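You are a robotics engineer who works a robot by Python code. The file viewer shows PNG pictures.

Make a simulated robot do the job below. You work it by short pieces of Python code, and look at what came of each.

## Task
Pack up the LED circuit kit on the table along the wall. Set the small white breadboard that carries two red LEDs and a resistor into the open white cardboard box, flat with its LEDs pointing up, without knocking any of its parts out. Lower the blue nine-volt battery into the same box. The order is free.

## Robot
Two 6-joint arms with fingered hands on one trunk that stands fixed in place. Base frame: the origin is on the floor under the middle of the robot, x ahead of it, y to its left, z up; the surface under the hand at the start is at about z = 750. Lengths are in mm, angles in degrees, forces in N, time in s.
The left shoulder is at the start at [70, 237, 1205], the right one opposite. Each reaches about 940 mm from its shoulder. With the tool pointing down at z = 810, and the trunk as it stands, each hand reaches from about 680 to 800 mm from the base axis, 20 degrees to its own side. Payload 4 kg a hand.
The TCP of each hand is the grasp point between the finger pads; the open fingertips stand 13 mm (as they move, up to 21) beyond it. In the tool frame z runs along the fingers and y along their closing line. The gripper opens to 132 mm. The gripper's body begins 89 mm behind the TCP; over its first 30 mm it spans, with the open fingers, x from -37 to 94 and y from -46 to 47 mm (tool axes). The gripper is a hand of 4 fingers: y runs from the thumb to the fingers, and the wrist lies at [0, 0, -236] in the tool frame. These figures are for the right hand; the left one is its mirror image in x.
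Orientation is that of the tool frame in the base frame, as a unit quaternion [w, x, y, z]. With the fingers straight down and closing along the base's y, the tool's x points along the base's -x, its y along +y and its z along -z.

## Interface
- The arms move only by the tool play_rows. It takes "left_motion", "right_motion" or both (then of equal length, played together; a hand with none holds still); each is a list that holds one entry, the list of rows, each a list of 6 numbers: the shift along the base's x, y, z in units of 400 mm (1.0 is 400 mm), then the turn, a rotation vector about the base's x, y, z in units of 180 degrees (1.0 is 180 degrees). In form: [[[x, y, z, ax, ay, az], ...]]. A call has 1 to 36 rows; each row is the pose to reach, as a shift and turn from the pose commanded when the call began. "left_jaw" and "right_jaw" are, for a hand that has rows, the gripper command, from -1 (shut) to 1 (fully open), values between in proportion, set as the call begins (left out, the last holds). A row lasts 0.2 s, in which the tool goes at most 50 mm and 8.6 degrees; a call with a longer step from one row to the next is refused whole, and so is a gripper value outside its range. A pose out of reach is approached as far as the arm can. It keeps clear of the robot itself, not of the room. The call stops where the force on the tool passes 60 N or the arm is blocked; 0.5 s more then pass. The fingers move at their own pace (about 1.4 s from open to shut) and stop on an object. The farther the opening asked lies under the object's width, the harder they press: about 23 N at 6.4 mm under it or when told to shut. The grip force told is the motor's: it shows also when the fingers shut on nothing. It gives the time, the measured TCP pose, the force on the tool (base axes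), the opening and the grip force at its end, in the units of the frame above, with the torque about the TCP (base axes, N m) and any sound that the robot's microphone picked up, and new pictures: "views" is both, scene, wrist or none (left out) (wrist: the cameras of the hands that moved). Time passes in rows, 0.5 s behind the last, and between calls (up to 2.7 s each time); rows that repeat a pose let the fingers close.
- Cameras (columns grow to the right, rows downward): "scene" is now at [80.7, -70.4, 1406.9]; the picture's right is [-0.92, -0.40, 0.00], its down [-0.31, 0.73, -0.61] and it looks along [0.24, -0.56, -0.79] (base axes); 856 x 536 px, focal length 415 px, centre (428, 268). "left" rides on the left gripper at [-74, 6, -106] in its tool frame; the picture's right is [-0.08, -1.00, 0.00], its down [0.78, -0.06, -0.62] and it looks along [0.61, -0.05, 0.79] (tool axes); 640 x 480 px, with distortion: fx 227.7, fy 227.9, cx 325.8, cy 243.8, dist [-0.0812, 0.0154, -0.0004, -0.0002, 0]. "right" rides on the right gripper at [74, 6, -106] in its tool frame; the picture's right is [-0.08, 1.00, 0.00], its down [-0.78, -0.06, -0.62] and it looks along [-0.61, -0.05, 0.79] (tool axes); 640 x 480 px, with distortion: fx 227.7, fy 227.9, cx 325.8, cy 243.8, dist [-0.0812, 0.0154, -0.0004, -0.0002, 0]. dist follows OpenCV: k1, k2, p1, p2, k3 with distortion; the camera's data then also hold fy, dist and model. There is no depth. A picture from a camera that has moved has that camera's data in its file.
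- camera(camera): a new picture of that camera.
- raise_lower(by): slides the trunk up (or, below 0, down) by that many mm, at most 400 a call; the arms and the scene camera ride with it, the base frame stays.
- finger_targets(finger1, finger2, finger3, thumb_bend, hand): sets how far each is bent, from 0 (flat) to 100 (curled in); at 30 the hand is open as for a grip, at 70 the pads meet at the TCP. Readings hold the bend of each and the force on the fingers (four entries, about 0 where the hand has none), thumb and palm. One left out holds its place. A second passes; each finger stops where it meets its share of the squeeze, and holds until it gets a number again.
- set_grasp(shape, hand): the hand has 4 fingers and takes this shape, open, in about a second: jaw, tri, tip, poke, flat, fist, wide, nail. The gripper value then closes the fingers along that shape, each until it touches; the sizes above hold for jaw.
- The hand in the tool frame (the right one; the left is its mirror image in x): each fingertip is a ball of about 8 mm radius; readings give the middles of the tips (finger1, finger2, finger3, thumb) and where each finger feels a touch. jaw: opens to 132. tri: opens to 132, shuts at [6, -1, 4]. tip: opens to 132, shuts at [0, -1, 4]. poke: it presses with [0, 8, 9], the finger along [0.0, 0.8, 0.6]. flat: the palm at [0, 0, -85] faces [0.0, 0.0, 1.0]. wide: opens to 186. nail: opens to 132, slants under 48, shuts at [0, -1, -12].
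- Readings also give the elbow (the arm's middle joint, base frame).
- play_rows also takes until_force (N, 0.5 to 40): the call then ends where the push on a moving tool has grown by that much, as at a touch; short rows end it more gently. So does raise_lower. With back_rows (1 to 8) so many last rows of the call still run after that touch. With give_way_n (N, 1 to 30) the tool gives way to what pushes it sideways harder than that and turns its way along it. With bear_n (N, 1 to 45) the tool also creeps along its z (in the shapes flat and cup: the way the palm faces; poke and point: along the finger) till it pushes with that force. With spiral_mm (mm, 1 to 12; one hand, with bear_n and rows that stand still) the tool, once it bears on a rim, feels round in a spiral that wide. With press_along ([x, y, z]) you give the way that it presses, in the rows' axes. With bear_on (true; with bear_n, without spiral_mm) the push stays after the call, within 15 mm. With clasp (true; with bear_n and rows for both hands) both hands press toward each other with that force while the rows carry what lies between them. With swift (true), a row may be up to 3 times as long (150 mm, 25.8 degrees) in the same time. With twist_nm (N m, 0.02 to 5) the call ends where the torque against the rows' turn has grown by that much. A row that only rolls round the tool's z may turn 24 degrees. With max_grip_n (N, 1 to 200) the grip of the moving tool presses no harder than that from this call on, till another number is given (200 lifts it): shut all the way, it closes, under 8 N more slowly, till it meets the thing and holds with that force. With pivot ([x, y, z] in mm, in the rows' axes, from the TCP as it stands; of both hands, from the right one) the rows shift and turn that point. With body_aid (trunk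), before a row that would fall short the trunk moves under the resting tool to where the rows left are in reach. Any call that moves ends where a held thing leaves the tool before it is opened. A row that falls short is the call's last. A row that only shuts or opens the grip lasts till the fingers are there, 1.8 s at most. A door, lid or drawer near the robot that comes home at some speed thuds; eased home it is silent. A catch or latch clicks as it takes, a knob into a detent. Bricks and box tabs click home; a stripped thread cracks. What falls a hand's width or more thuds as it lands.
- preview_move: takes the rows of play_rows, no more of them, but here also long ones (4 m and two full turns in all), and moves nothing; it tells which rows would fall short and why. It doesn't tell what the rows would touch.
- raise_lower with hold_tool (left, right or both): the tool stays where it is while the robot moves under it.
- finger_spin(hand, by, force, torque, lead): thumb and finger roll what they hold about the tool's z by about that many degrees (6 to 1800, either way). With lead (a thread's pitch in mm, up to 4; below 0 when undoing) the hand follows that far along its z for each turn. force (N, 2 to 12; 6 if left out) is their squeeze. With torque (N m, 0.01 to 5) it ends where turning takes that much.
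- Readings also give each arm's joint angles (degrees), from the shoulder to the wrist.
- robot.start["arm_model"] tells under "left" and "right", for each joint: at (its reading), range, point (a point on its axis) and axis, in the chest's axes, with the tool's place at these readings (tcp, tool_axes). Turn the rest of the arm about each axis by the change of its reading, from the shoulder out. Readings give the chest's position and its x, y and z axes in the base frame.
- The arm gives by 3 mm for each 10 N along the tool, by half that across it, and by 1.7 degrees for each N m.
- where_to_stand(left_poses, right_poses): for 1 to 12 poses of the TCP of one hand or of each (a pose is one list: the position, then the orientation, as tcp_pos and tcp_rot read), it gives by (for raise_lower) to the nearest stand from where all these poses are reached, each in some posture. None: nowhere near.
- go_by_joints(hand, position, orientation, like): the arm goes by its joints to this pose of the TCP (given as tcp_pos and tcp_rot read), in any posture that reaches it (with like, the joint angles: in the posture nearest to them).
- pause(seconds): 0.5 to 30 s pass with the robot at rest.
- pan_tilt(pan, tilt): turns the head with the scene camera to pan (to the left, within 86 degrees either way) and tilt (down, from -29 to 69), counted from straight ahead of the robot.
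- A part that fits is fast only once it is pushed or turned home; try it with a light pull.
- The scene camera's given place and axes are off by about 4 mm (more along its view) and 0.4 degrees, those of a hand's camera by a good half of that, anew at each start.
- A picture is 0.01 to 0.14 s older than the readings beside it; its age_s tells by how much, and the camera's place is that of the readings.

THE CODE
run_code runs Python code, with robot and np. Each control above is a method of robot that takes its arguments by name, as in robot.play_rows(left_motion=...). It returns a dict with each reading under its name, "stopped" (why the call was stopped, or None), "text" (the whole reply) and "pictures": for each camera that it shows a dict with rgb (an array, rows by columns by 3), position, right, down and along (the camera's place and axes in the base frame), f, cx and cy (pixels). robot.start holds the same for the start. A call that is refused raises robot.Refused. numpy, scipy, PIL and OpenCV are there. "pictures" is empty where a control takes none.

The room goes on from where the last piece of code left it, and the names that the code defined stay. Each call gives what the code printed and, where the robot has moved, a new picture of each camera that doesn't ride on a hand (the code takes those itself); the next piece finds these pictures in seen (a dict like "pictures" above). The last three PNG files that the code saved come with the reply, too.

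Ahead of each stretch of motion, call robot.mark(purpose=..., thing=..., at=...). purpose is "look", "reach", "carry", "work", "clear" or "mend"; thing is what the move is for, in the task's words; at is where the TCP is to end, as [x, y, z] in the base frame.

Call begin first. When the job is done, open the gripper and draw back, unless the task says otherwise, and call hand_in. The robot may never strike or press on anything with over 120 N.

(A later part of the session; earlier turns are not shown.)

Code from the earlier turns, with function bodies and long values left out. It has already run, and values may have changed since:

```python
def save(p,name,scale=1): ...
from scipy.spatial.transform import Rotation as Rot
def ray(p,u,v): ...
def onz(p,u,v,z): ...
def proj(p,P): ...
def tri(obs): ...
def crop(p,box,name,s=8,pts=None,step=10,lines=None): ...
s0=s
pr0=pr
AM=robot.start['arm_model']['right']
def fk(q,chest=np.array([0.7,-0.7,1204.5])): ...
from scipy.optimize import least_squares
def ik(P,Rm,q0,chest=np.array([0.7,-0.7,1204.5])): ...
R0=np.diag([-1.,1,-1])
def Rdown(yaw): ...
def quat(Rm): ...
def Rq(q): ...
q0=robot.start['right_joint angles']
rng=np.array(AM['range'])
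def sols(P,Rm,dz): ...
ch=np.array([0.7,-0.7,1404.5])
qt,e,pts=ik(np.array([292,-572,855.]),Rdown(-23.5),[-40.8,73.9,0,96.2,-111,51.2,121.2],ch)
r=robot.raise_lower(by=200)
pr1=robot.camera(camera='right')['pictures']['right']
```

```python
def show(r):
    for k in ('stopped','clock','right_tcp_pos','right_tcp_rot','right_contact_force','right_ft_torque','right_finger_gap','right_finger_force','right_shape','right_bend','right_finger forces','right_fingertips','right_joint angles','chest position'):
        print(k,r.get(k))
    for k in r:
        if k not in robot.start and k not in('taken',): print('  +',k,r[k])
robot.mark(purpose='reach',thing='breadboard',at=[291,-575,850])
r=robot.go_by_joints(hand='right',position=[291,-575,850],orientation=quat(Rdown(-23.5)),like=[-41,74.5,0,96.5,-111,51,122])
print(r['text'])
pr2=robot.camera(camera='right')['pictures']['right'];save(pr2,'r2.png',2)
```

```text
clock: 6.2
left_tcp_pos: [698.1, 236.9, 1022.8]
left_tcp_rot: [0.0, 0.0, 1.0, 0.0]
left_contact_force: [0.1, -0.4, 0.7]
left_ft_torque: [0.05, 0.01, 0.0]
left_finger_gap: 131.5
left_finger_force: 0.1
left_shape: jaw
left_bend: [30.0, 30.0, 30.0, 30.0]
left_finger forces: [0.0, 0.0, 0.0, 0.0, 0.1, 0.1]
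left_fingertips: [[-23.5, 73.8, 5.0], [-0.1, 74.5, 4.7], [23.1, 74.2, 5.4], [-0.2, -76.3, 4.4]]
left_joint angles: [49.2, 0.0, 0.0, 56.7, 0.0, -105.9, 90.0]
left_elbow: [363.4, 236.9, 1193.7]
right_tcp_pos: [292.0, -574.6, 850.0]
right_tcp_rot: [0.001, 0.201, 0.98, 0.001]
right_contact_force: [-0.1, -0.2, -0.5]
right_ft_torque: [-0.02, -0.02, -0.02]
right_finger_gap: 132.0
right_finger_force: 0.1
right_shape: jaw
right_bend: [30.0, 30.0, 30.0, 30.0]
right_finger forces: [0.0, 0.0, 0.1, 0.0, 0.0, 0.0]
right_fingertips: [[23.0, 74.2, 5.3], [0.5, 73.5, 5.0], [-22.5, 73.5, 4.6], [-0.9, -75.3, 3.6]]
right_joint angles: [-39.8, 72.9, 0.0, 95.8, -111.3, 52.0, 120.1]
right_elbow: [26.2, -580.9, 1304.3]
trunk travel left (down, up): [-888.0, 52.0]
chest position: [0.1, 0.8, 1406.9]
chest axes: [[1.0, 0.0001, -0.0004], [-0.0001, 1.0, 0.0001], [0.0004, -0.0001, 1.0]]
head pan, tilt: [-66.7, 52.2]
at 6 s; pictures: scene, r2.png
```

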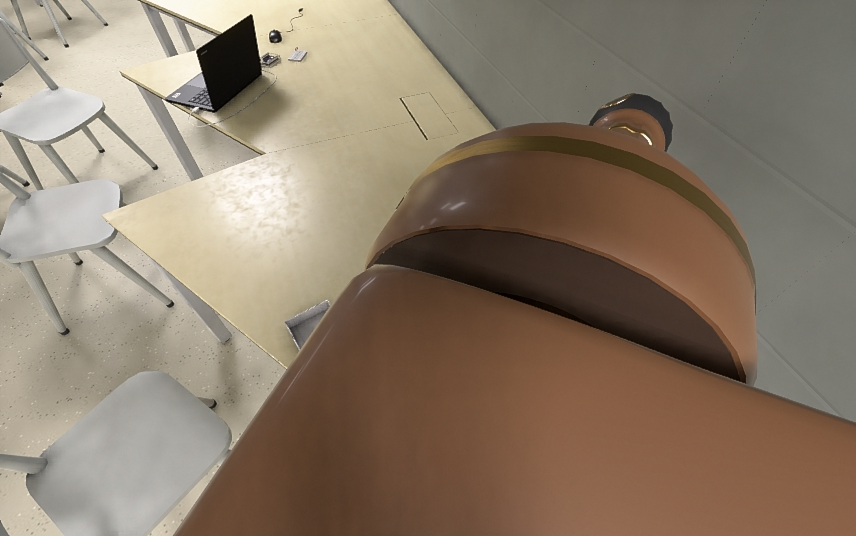

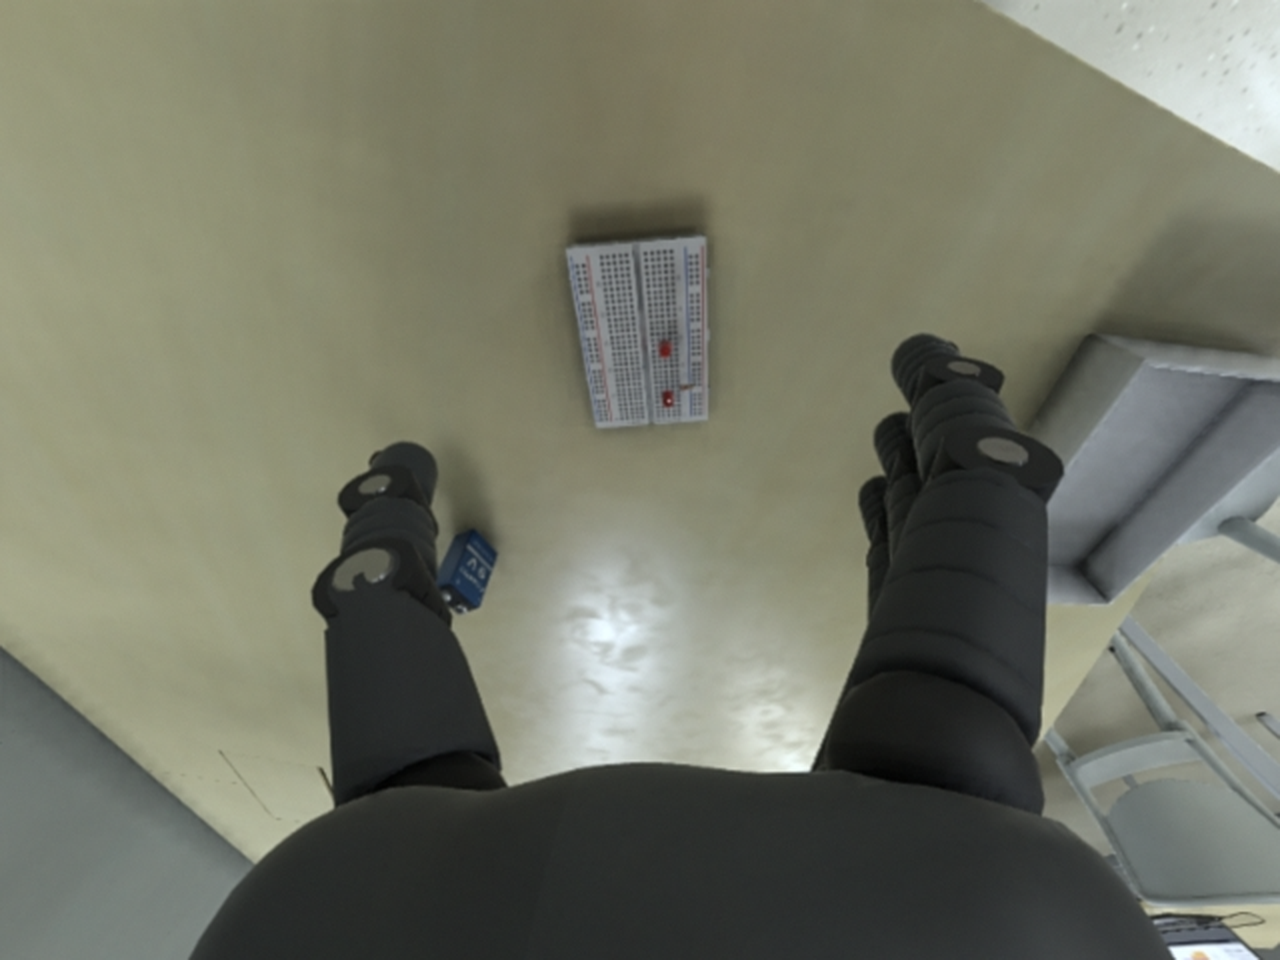

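```python
crop(pr2,(270,105,370,225),'a.png',9)
crop(pr2,(205,255,260,315),'b.png',14,step=5)
crop(pr2,(505,150,640,320),'c.png',6)
```

```text
at 6 s; pictures: a.png, b.png, c.png
```

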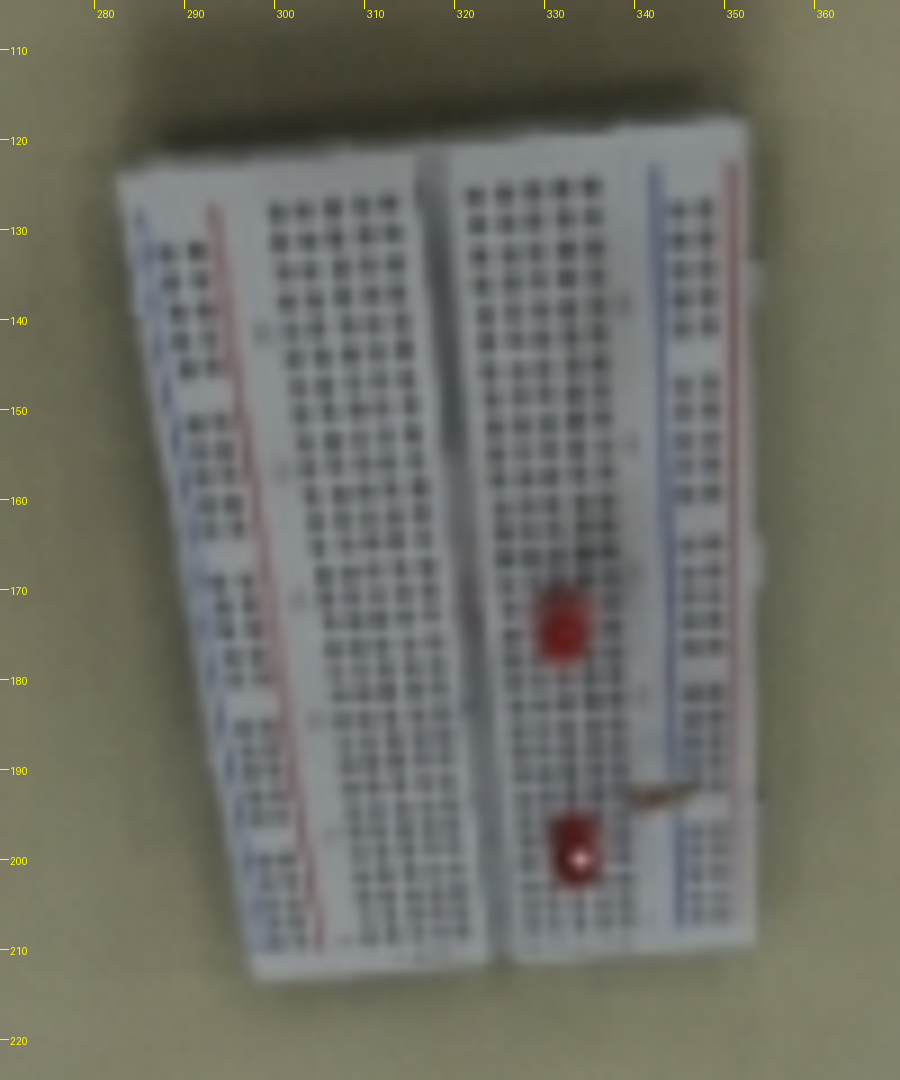

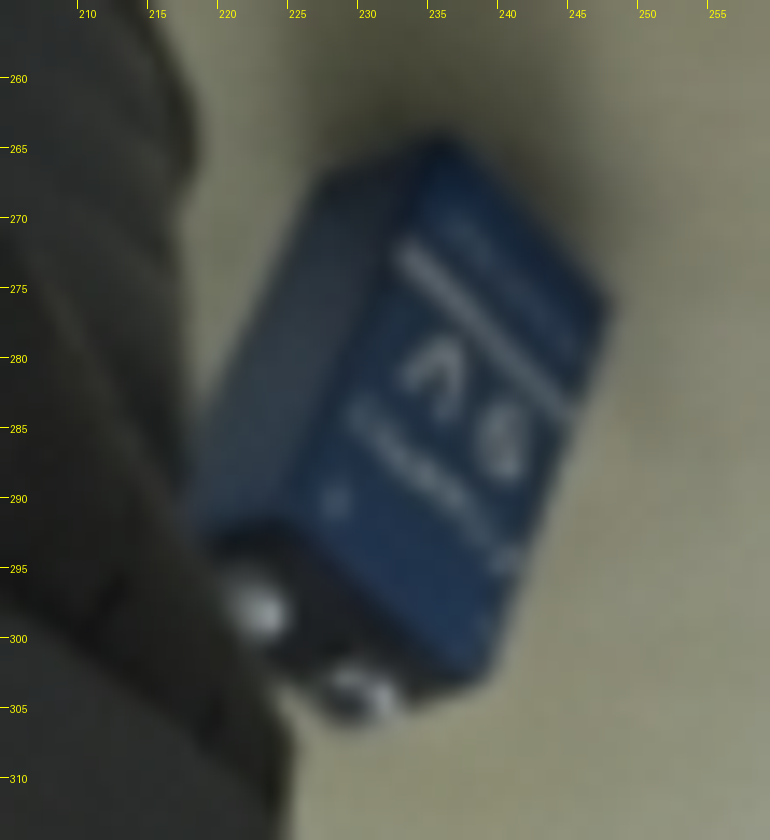

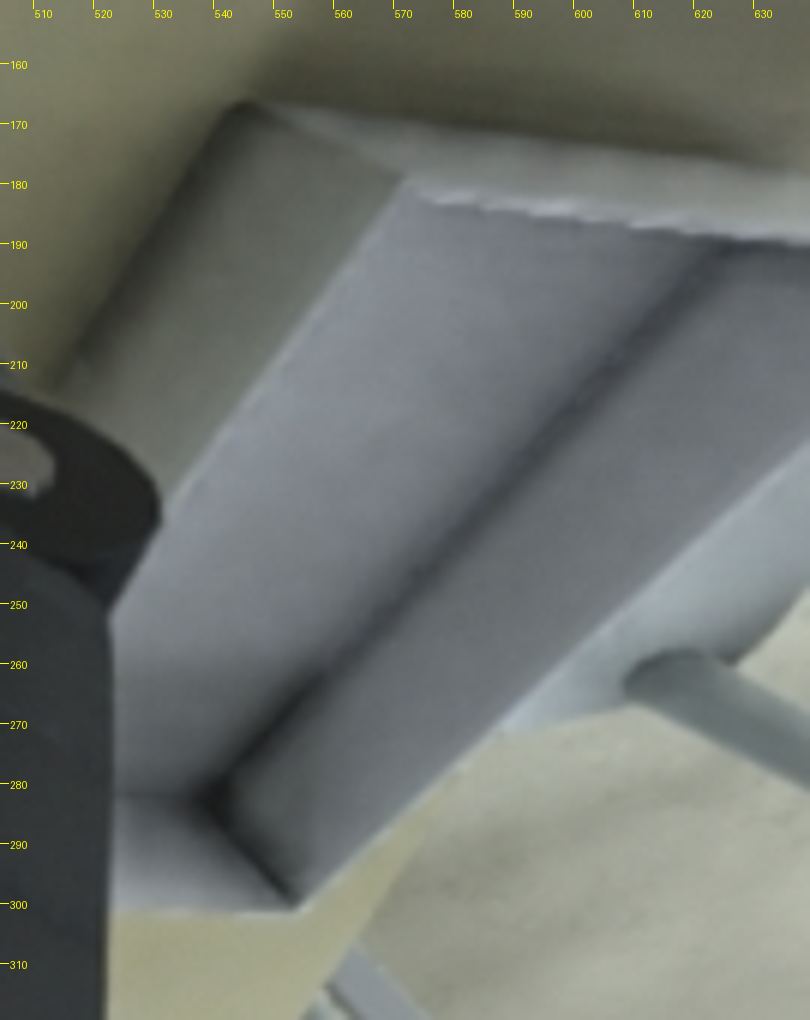

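```python
c0=[(209.7,24.3),(248.7,38.5),(241,99.3),(206,88)]
c2=[(282.4,123.7),(352.7,117.7),(353.5,209.5),(297.7,213.7)]
for a,b in zip(c0,c2): print(tri([(pr0,*a),(pr2,*b)]))
for z in (758.5,760):
    bb=np.array([onz(pr2,*q,z) for q in c2]);print(bb,bb.mean(0),[round(float(np.linalg.norm(bb[i]-bb[(i+1)%4])),1) for i in range(4)])
    d=(bb[3]+bb[2]-bb[0]-bb[1]);print('yaw',np.degrees(np.arctan2(d[1],d[0])))
print('LED',tri([(pr0,228.3,64),(pr2,332,175.5)]),tri([(pr0,226.5,81.3),(pr2,333.3,200)]),'res',tri([(pr0,234,82),(pr2,342.5,193)]))
print('batt',tri([(pr0,156,115.5),(pr2,236,263.5)]),tri([(pr0,162,130),(pr2,248.5,276.3)]),tri([(pr0,147,136),(pr2,239.5,303)]),tri([(pr0,139.5,119.5),(pr2,224.5,291.5)]))
print('batt base',[onz(pr2,*q,750) for q in [(227.5,267),(236,263.5),(248.5,276.3)]])
print('term',tri([(pr0,136.7,124.3),(pr2,222.5,298)]),tri([(pr0,140.7,132.5),(pr2,230.5,304.5)]))
print('box A',tri([(pr0,355.3,118.5),(pr2,572,179.5)]),'C',tri([(pr0,358,221),(pr2,554,301.5),(s0,256,268)]))
print('box A base',onz(pr2,544,166,750),'inner C',onz(pr2,538.5,283,752),tri([(pr0,357,211.5),(pr2,538.5,283),(s0,263,277.5)]))
```

```text
(array([ 239.5, -588.5,  748.9]), [0.1, 0.1])
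(array([ 262. , -535.6,  751.3]), [0.2, 0.2])
(array([ 338.9, -568.5,  752.3]), [0.2, 0.2])
(array([ 316.5, -620.6,  753.3]), [0.1, 0.1])
[[ 238.8 -586.3  758.5]
 [ 260.5 -535.6  758.5]
 [ 335.5 -567.8  758.5]
 [ 314.2 -618.6  758.5]] [ 287.2 -577.1  758.5] [55.1, 81.6, 55.1, 82.1]
yaw -23.226123151109906
[[ 238.7 -585.9  760. ]
 [ 260.3 -535.7  760. ]
 [ 334.7 -567.6  760. ]
 [ 313.5 -618.   760. ]] [ 286.8 -576.8  760. ] [54.7, 81.0, 54.7, 81.4]
yaw -23.226123151109885
LED (array([ 290.6, -568.9,  770.3]), [0.3, 0.3]) (array([ 311.6, -578.2,  770. ]), [0.2, 0.2]) res (array([ 313.7, -569.7,  760.9]), [0.2, 0.2])
batt (array([ 345.6, -731.4,  744.2]), [0.7, 0.7]) (array([ 369.7, -730.4,  746.3]), [0.6, 0.6]) (array([ 370.1, -730.7,  789.3]), [0.2, 0.2]) (array([ 344.3, -728.2,  792.3]), [0.6, 0.6])
batt base [array([ 341.8, -740.8,  750. ]), array([ 342.2, -727. ,  750. ]), array([ 367.2, -727.8,  750. ])]
term (array([ 350.1, -735.5,  794.3]), [0.8, 0.8]) (array([ 362.7, -735. ,  794.8]), [0.8, 0.8])
box A (array([ 380. , -385.4,  782.1]), [0.6, 0.6]) C (array([ 568.7, -381.7,  786. ]), [1.3, 1.8, 1.8])
box A base [ 380.3 -385.6  750. ] inner C [ 568.5 -379.3  752. ] (array([ 563.5, -381.8,  757.3]), [2.2, 2.0, 2.4])
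at 6 s; pictures: none, as the robot has not moved
```

```python
last=r
def cur():
    return np.array(last['right_tcp_pos'],float),Rq(last['right_tcp_rot'])
def mkrows(poses,P0=None,Rc=None):
    if P0 is None: P0,Rc=cur()
    return [[*((np.array(P)-P0)/400).tolist(),*(Rot.from_matrix(Rm@Rc.T).as_rotvec()/np.pi).tolist()] for P,Rm in poses]
def line(P1,R1,n,ease=True,P0=None,Rc=None):
    if P0 is None: P0,Rc=cur()
    rv=Rot.from_matrix(R1@Rc.T).as_rotvec();out=[]
    for i in range(1,n+1):
        t=i/n
        if ease: t=.5*t+.5*(3*t*t-2*t**3)
        out.append((P0+(np.array(P1,float)-P0)*t,Rot.from_rotvec(rv*t).as_matrix()@Rc))
    return out
def play(poses,**k):
    global last
    last=robot.play_rows(right_motion=[mkrows(poses)],**k);show(last);return last
robot.mark(purpose='reach',thing='breadboard',at=[287.5,-576.5,771])
r=play(line([287.5,-576.5,788],Rdown(-23.2),6),right_jaw=0.1,views='wrist')
pr3=r['pictures']['right'];save(pr3,'r3.png',2)
```

```text
stopped None
clock 7.9
right_tcp_pos [287.7, -576.7, 787.6]
right_tcp_rot [-0.002, 0.203, 0.979, 0.001]
right_contact_force [-0.2, -0.3, 0.2]
right_ft_torque [0.03, -0.01, -0.01]
right_finger_gap 75.2
right_finger_force 0.0
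right_shape jaw
right_bend [48.0, 48.0, 48.0, 47.0]
right_finger forces [0.0, 0.0, 0.1, 0.0, 0.1, 0.0]
right_fingertips [[23.4, 44.4, 4.1], [-0.1, 44.1, 5.2], [-23.1, 44.3, 5.8], [0.0, -48.4, 2.8]]
right_joint angles [-27.5, 55.1, 0.0, 85.6, -122.9, 60.3, 109.3]
chest position [-0.2, 0.8, 1406.9]
  + right joints allow a turn about the tool's z of [60.0, -280.0]
at 8 s; pictures: scene, r3.png
```

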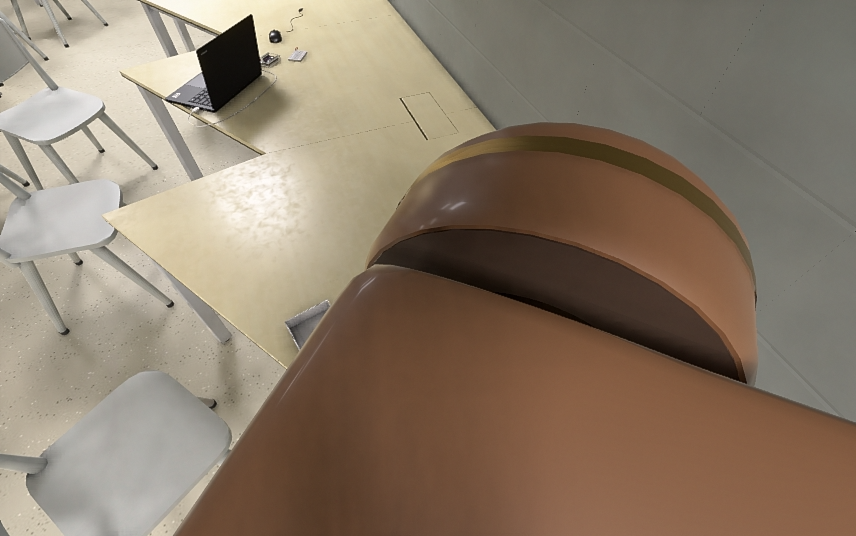

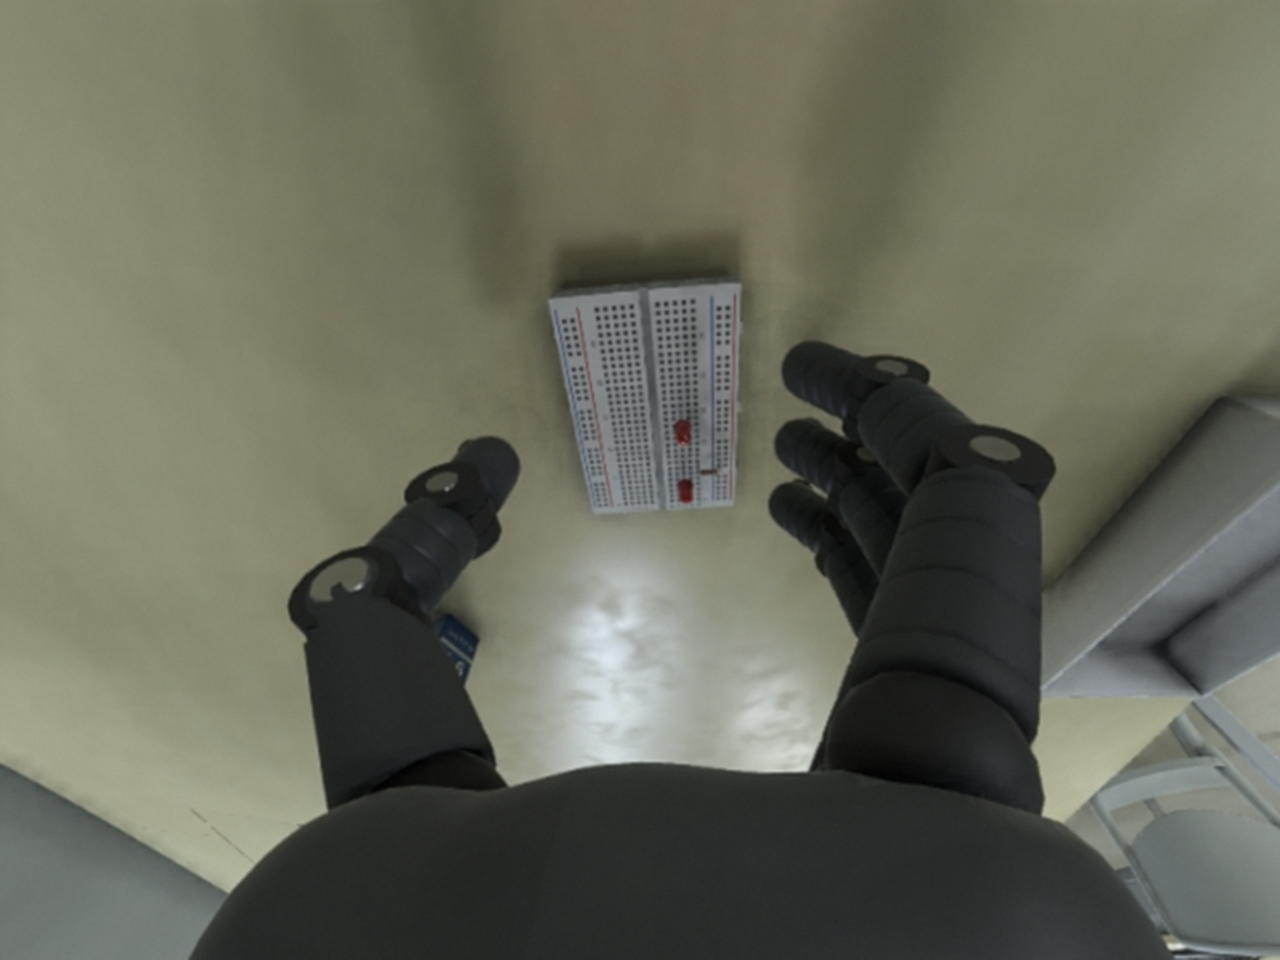

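```python
pr3=robot.camera(camera='right')['pictures']['right']
P,Rm=cur()
def toolx(p,u,v,x,P,Rm):
    o,d=ray(p,u,v);o=Rm.T@(o-P);d=Rm.T@d;return o+d*(x-o[0])/d[0]
for nm,u,v,x in [('f1 pip',997,449,33),('f1 dip',890,367,32),('f1 pip outer',1055,467,32),('f1 dip outer',929,375,31),('th pip',340,579,11),('th dip',441,481,10),('th pip out',289,608,10),('th dip out',405,495,9)]:
    print(nm,toolx(pr3,u/2-.25,v/2-.25,x,P,Rm))
tips=np.array(last['right_fingertips'])@Rm.T+P
crop(pr3,(190,125,470,290),'a.png',5,pts=proj(pr3,tips))
```

```text
f1 pip [ 33.   57.8 -47.8]
f1 dip [ 32.   54.9 -14. ]
f1 pip outer [ 32.  65. -52.]
f1 dip outer [ 31.   62.4 -16.8]
th pip [ 11.  -61.  -47.7]
th dip [ 10.  -52.1 -14.9]
th pip out [ 10.  -69.2 -53.9]
th dip out [  9.  -60.7 -18.6]
at 8 s; pictures: a.png
```

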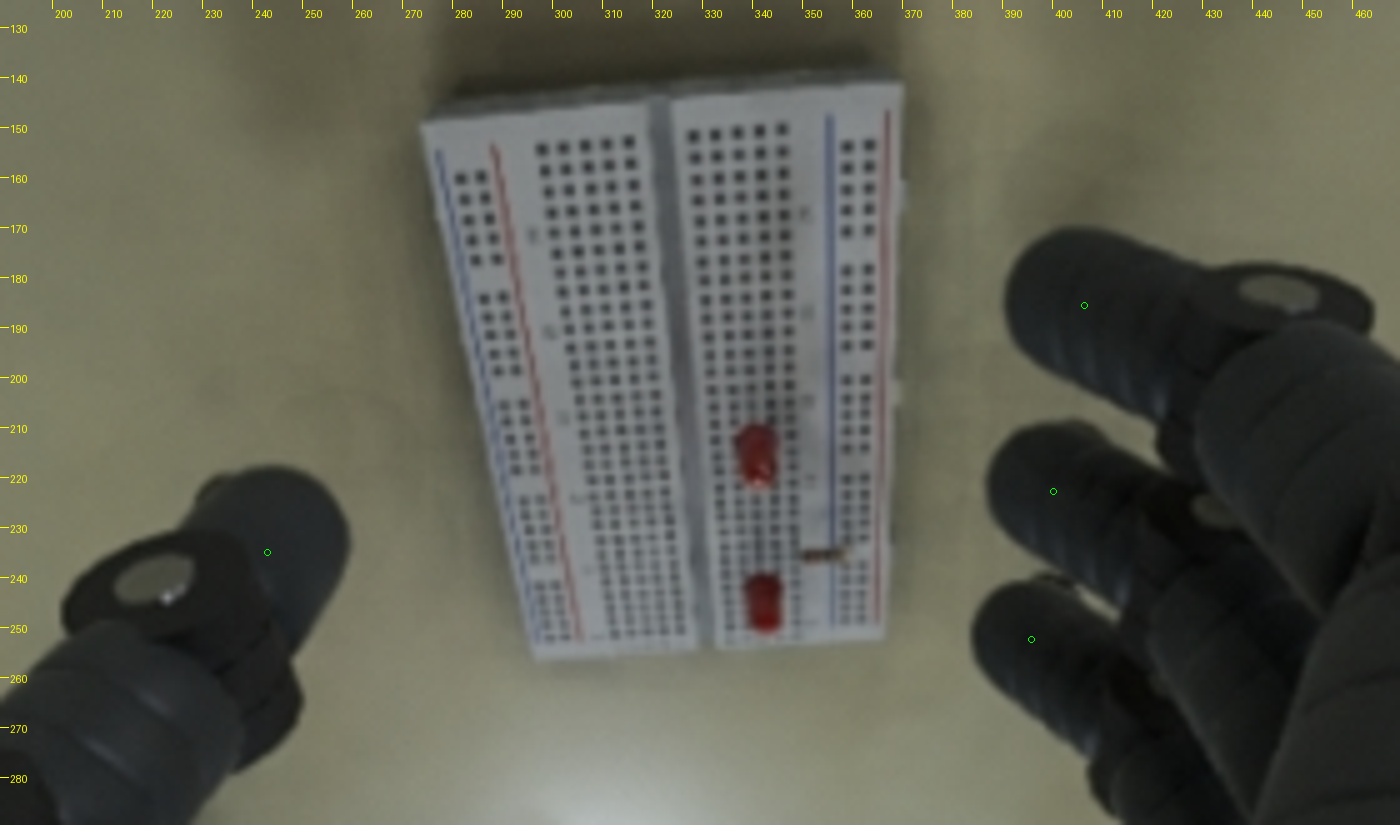

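```python
c3=[(273.7,149),(370.2,141.2),(366.5,251.8),(296,256.3)]
for a,b,c in zip(c0,c2,c3): print(tri([(pr2,*b),(pr3,*c)]),tri([(pr0,*a),(pr2,*b),(pr3,*c)]))
for z in (756,758.5,760):
    bb=np.array([onz(pr3,*q,z) for q in c3]);print(bb.mean(0),[round(float(np.linalg.norm(bb[i]-bb[(i+1)%4])),1) for i in range(4)])
    d=(bb[3]+bb[2]-bb[0]-bb[1]);print('yaw',np.degrees(np.arctan2(d[1],d[0])), 'tool',Rm.T@(bb.mean(0)-P))
print('near bottom edge',onz(pr3,369.5,138,750),onz(pr3,279,145,750))
print('LED',tri([(pr0,228.3,64),(pr2,332,175.5),(pr3,341,216.5)]),tri([(pr0,226.5,81.3),(pr2,333.3,200),(pr3,342.3,245.5)]))
print('box C',tri([(pr0,358,221),(pr2,554,301.5),(pr3,600.5,347.5),(s0,256,268)]), 'A base',tri([(pr2,544,166),(pr3,612,198)]),onz(pr3,612,198,750))
crop(pr3,(505,180,640,365),'c.png',6)
```

```text
(array([ 240. , -586.7,  753.6]), [1.1, 1.1]) (array([ 240.2, -587. ,  752.8]), [0.2, 1.1, 1.1])
(array([ 257.2, -535.5,  776.2]), [0.6, 0.6]) (array([ 262.3, -534.7,  755.5]), [0.3, 1.5, 1.2])
(array([ 333.5, -566.4,  762.3]), [0.9, 0.9]) (array([ 338.4, -567.4,  755.4]), [0.3, 1.3, 1.1])
(array([ 314.8, -617.8,  758.3]), [1.1, 1.1]) (array([ 316.4, -619.2,  755.7]), [0.3, 1.1, 1.1])
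[ 289.9 -576.   756. ] [56.1, 82.8, 56.1, 83.1]
yaw -23.338078508796393 tool [-1.9  1.5 31.6]
[ 288.7 -575.4  758.5] [55.1, 81.3, 55.1, 81.6]
yaw -23.338078508796446 tool [-0.5  1.6 29.1]
[ 288. -575.  760.] [54.5, 80.4, 54.4, 80.7]
yaw -23.33807850879644 tool [ 0.3  1.6 27.6]
near bottom edge [ 262.9 -533.2  750. ] [ 241.1 -583.   750. ]
LED (array([ 290.5, -567.9,  772.6]), [0.1, 1.2, 1.0]) (array([ 311.4, -577. ,  772.5]), [0.2, 1.2, 1.2])
box C (array([ 568.3, -381.3,  785.9]), [1.3, 1.6, 1.6, 2.3]) A base (array([ 372.7, -393. ,  759.8]), [0.2, 0.2]) [ 383.6 -381.9  750. ]
at 8 s; pictures: c.png
```

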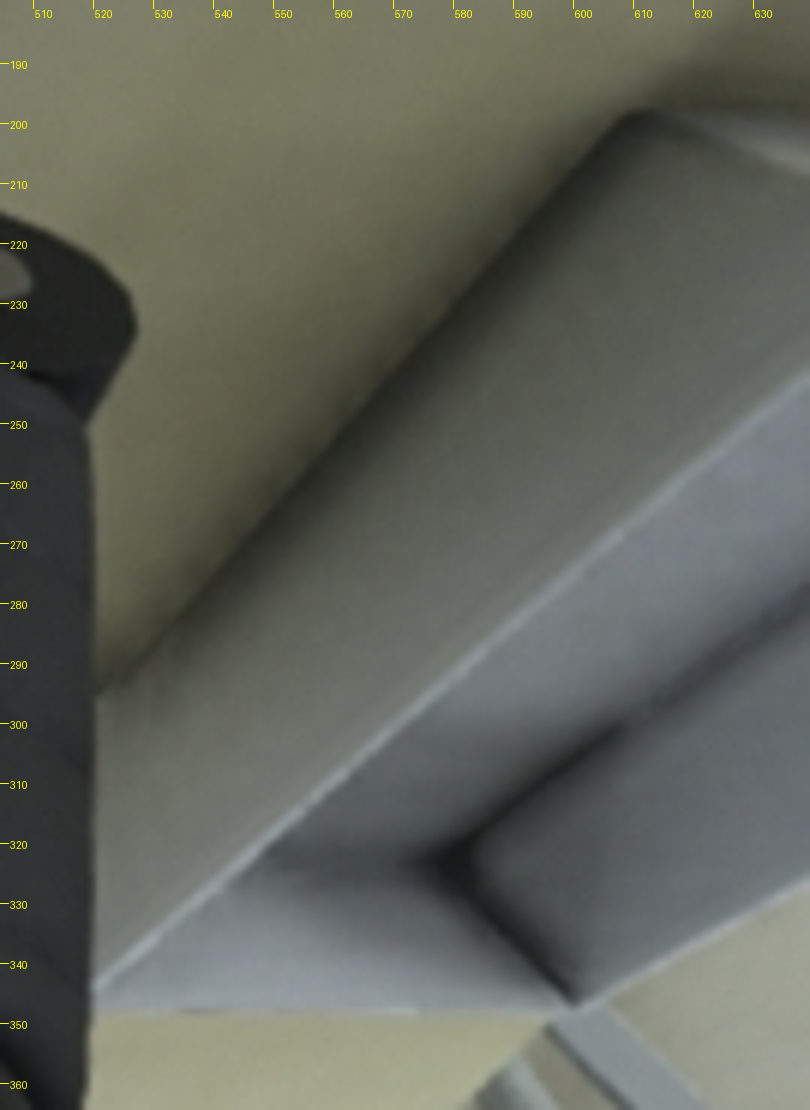

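```python
Rb=Rdown(-23.3)
poses=[(np.array([289.2,-574.4,z]),Rb) for z in (782,776,771,768,766,764.5,763,761.5,760,758.5)]
r=play(poses,until_force=2.5,views='wrist')
pr4=r['pictures']['right'];save(pr4,'r4.png',2)
```

```text
stopped stopped in row 8 (right hand): the force on the tool changed by as much as was asked; the commanded pose now lies on the row's line, as far along as the tool got
clock 10.1
right_tcp_pos [289.1, -574.7, 764.8]
right_tcp_rot [-0.001, 0.204, 0.979, -0.002]
right_contact_force [0.7, 0.2, 1.4]
right_ft_torque [0.1, 0.02, 0.06]
right_finger_gap 71.8
right_finger_force 0.1
right_shape jaw
right_bend [48.0, 48.0, 48.0, 49.0]
right_finger forces [0.6, 0.4, 0.1, 0.0, 0.0, 0.0]
right_fingertips [[23.4, 44.4, 4.1], [-0.1, 44.1, 5.2], [-23.1, 44.3, 5.8], [-0.5, -46.3, 2.4]]
right_joint angles [-24.2, 50.3, 0.0, 81.7, -126.8, 60.7, 106.4]
chest position [-0.2, 0.9, 1406.9]
  + right_touch [[23.8, 45.9, 13.9], [0.8, 46.5, 14.5], None, None]
  + right joints allow a turn about the tool's z of [60.0, -270.0]
  + stopped in row 8 (right hand) the force on the tool changed by as much as was asked; the commanded pose now lies on the row's line, as far along as the tool got
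at 10 s; pictures: scene, r4.png
```

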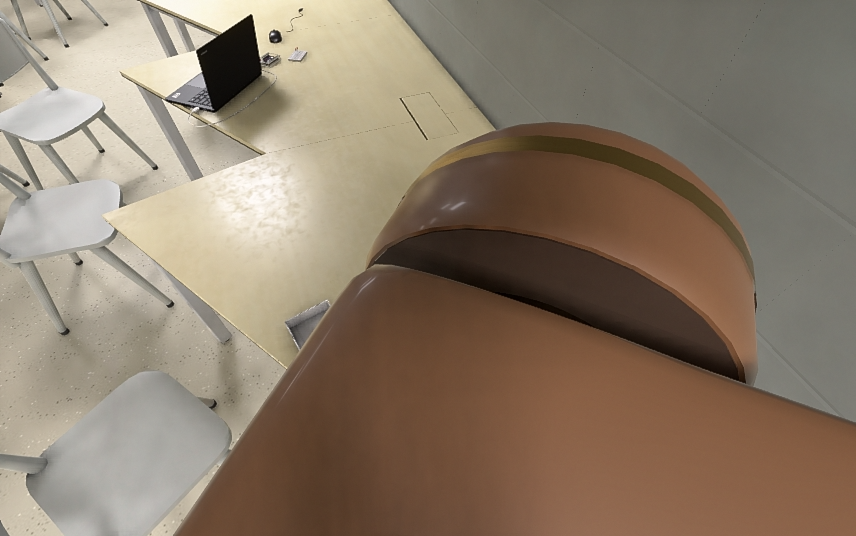

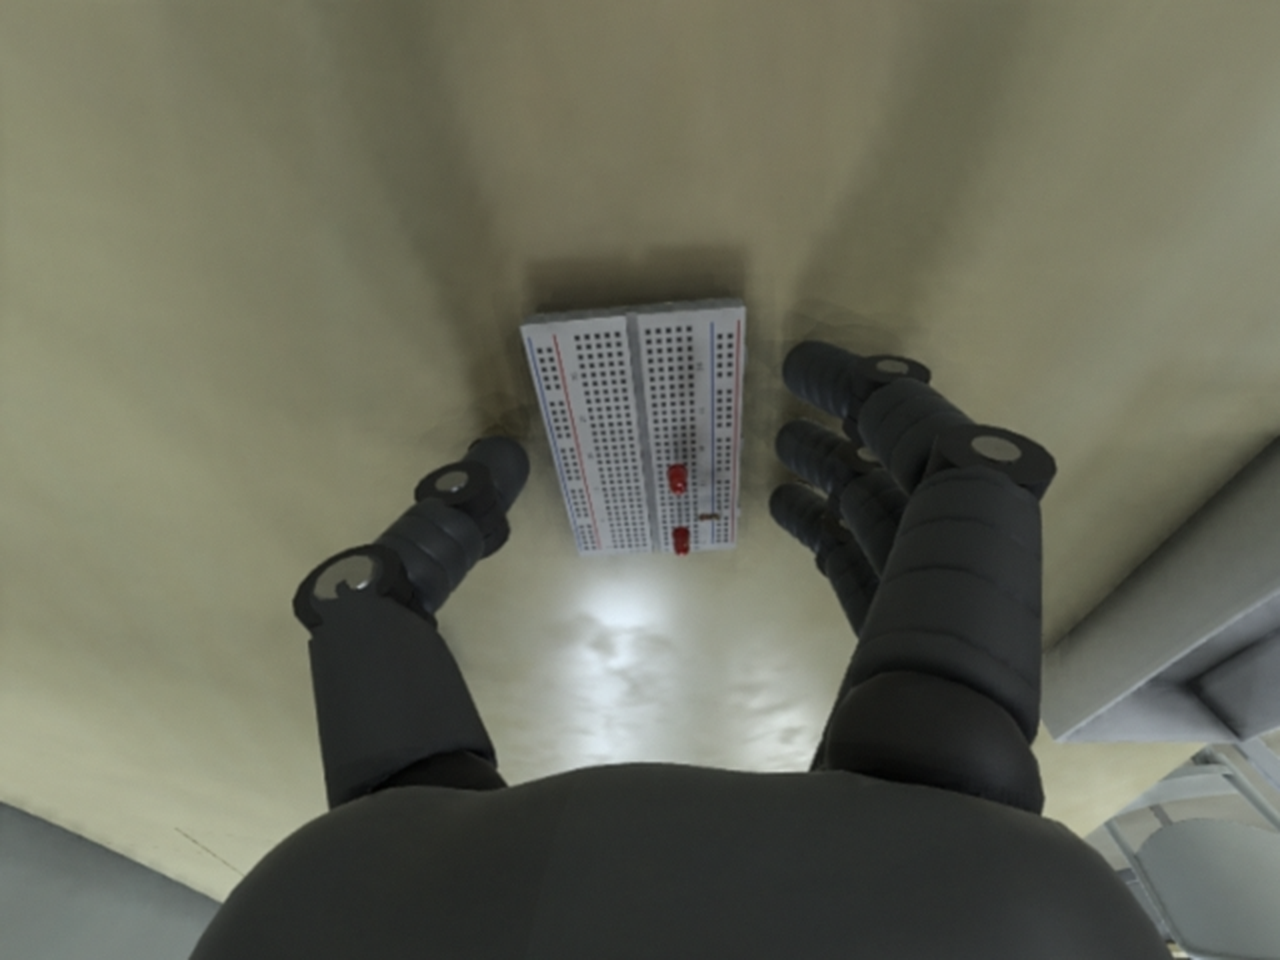

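```python
last=robot.play_rows(right_motion=[[[0,0,0,0,0,0]]*2],right_jaw=-1,max_grip_n=9,views='wrist');show(last)
pr5=last['pictures']['right'];crop(pr5,(190,125,470,310),'a.png',5)
```

```text
stopped None
clock 11.7
right_tcp_pos [286.8, -574.9, 765.2]
right_tcp_rot [0.0, 0.204, 0.979, -0.004]
right_contact_force [-0.5, -1.0, 1.4]
right_ft_torque [-0.04, 0.0, 0.01]
right_finger_gap 51.4
right_finger_force 9.1
right_shape jaw
right_bend [55.0, 55.0, 55.0, 54.0]
right_finger forces [2.1, 2.1, 2.5, 0.1, 7.3, 0.0]
right_fingertips [[23.1, 34.3, 4.6], [0.7, 33.9, 5.0], [-22.0, 33.8, 5.7], [0.7, -35.8, 3.0]]
right_joint angles [-24.3, 50.4, 0.0, 81.8, -126.9, 60.6, 106.6]
chest position [-0.1, 0.9, 1406.9]
  + left_mean force [-0.02, -0.16, 0.04]
  + right_mean force [0.18, 0.24, 0.92]
  + right_touch [[23.1, 27.3, 4.7], [-0.3, 27.1, 5.1], [-23.3, 26.5, 6.0], [0.5, -28.2, 6.1]]
  + right joints allow a turn about the tool's z of [60.0, -270.0]
at 12 s; pictures: scene, a.png
```

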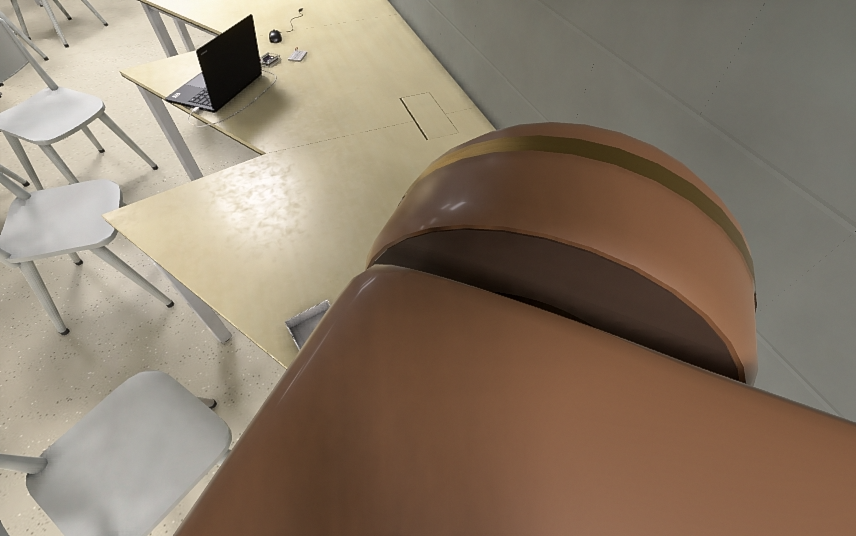

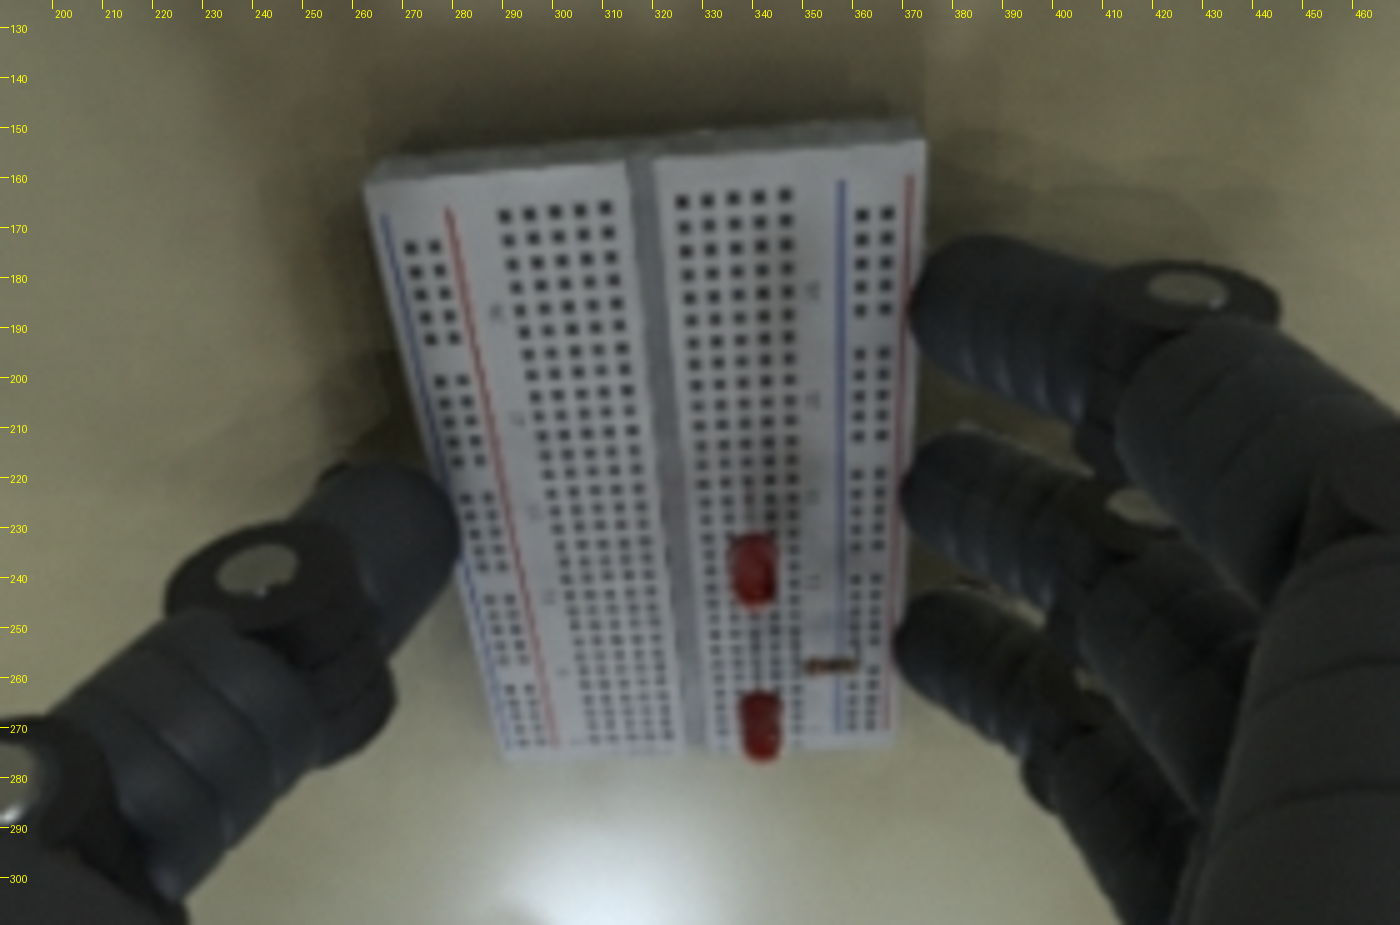

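```python
robot.mark(purpose='carry',thing='breadboard',at=[465,-378,768])
last=robot.play_rows(right_motion=[[[0,0,z/400,0,0,0] for z in (3,8,16,26,36)]],views='wrist');show(last)
pr6=last['pictures']['right'];crop(pr6,(190,125,470,310),'a.png',5);save(pr6,'r6.png',2)
```

```text
stopped stopped in row 4 (right hand): the held thing left the tool; the commanded pose is now the measured one
clock 12.9
right_tcp_pos [288.1, -575.3, 777.9]
right_tcp_rot [0.001, 0.205, 0.979, -0.003]
right_contact_force [0.2, -0.4, 0.1]
right_ft_torque [-0.03, 0.0, -0.01]
right_finger_gap 27.9
right_finger_force 0.1
right_shape jaw
right_bend [61.0, 61.0, 61.0, 62.0]
right_finger forces [0.1, 0.0, 0.2, 0.0, 0.0, 0.0]
right_fingertips [[23.2, 22.8, 5.3], [-0.1, 22.8, 4.9], [-22.8, 22.8, 3.9], [-0.4, -22.2, 2.6]]
right_joint angles [-26.0, 52.6, 0.0, 84.4, -125.4, 60.6, 108.7]
chest position [0.1, 0.8, 1407.0]
  + right joints allow a turn about the tool's z of [60.0, -280.0]
  + stopped in row 4 (right hand) the held thing left the tool; the commanded pose is now the measured one
at 14 s; pictures: scene, a.png, r6.png
```

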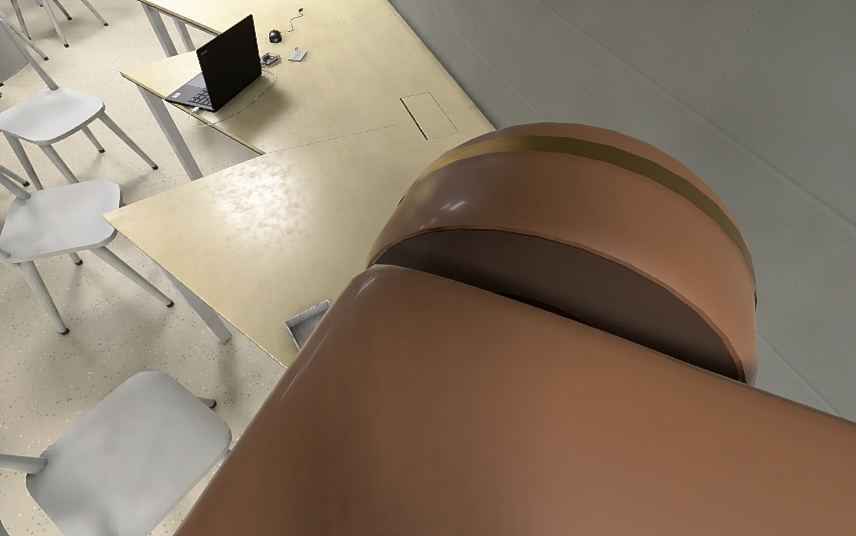

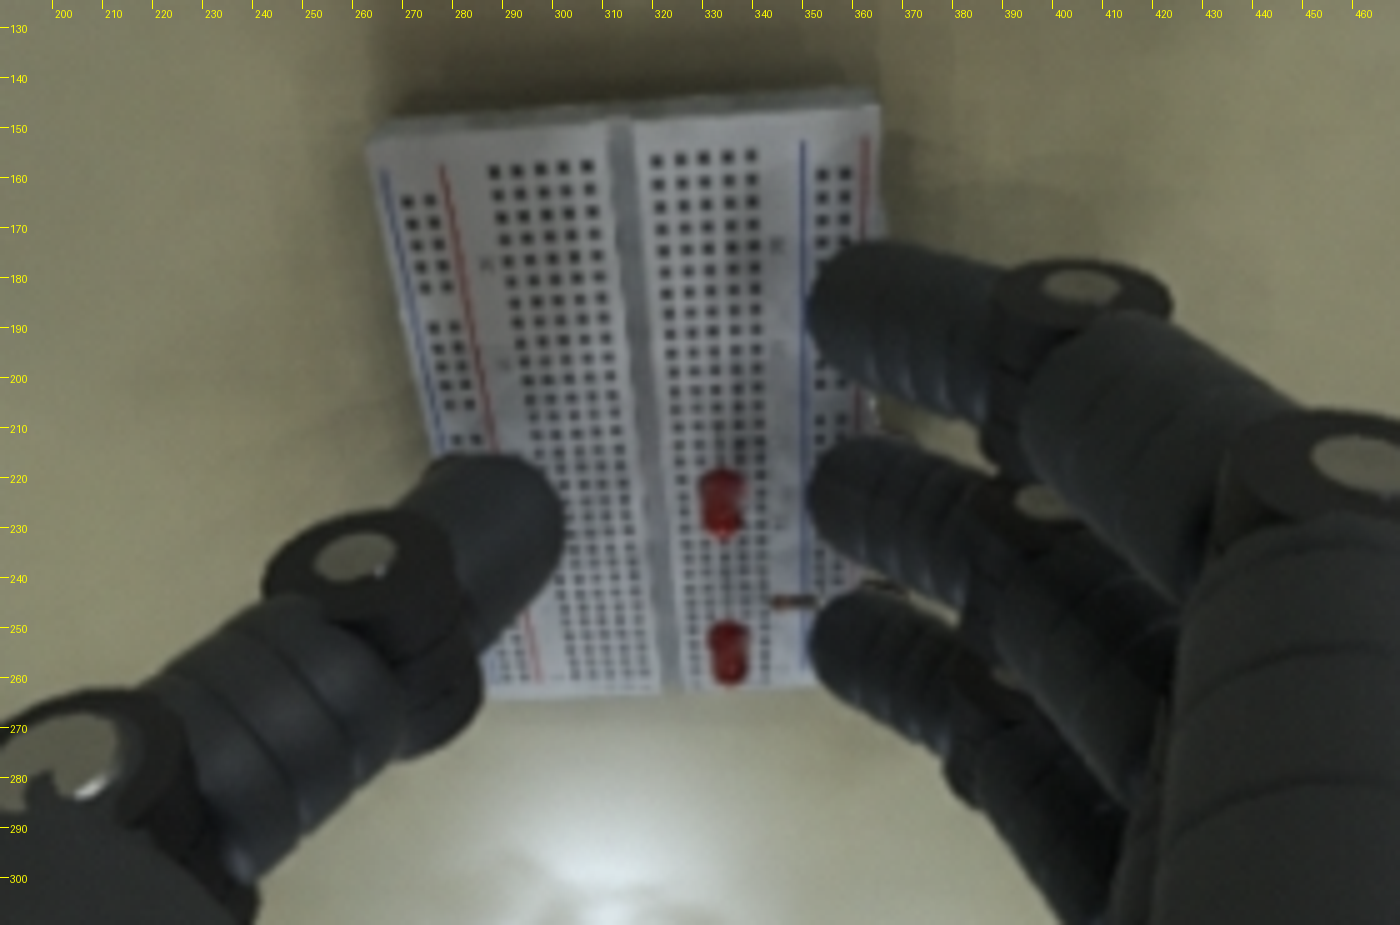

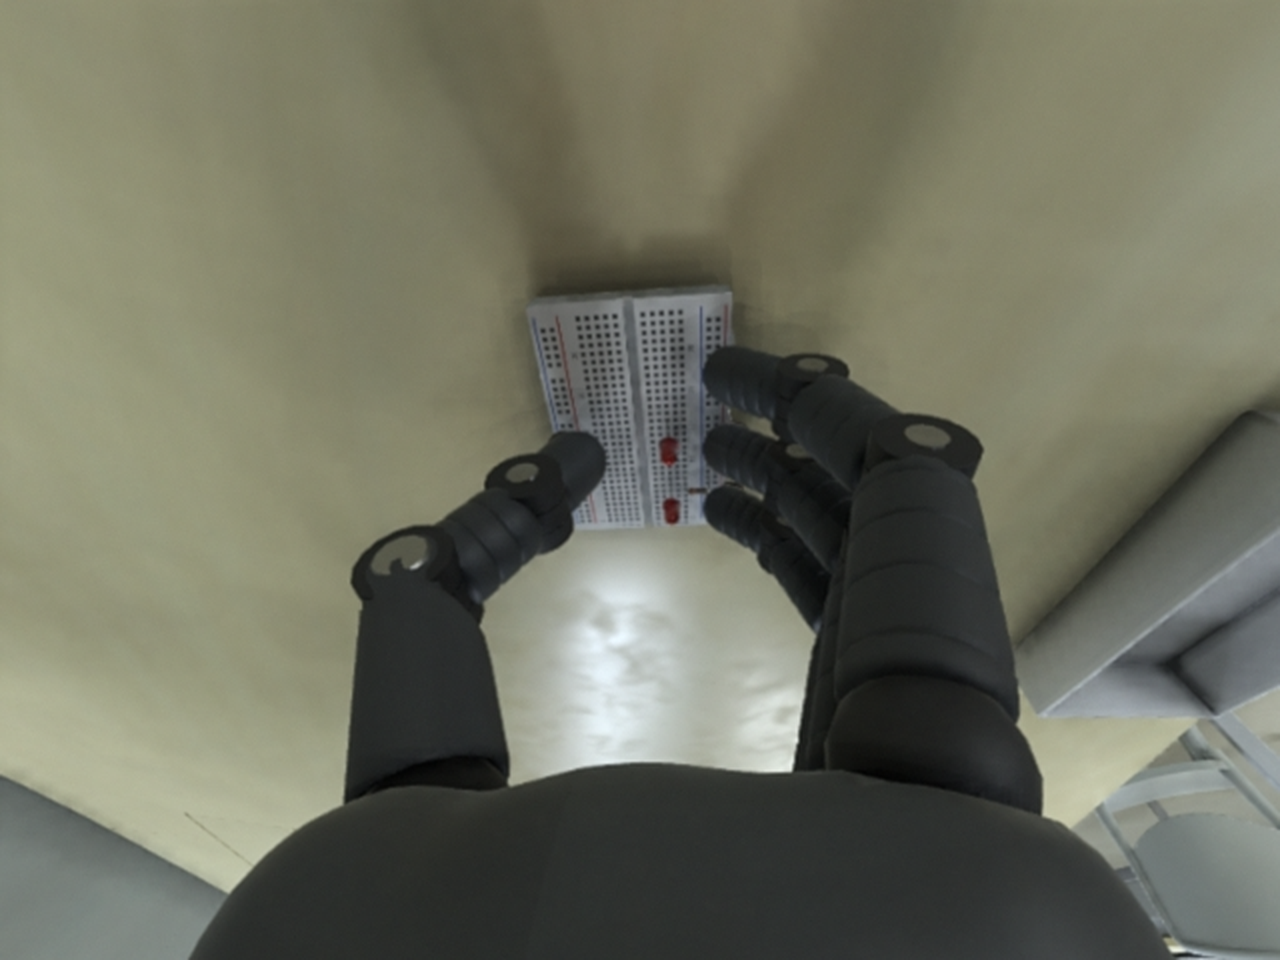

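```python
r=robot.camera(camera='right');print(r['text']);pr7=r['pictures']['right'];crop(pr7,(240,125,420,290),'a.png',7)
```

```text
taken
at 14 s; pictures: a.png
```

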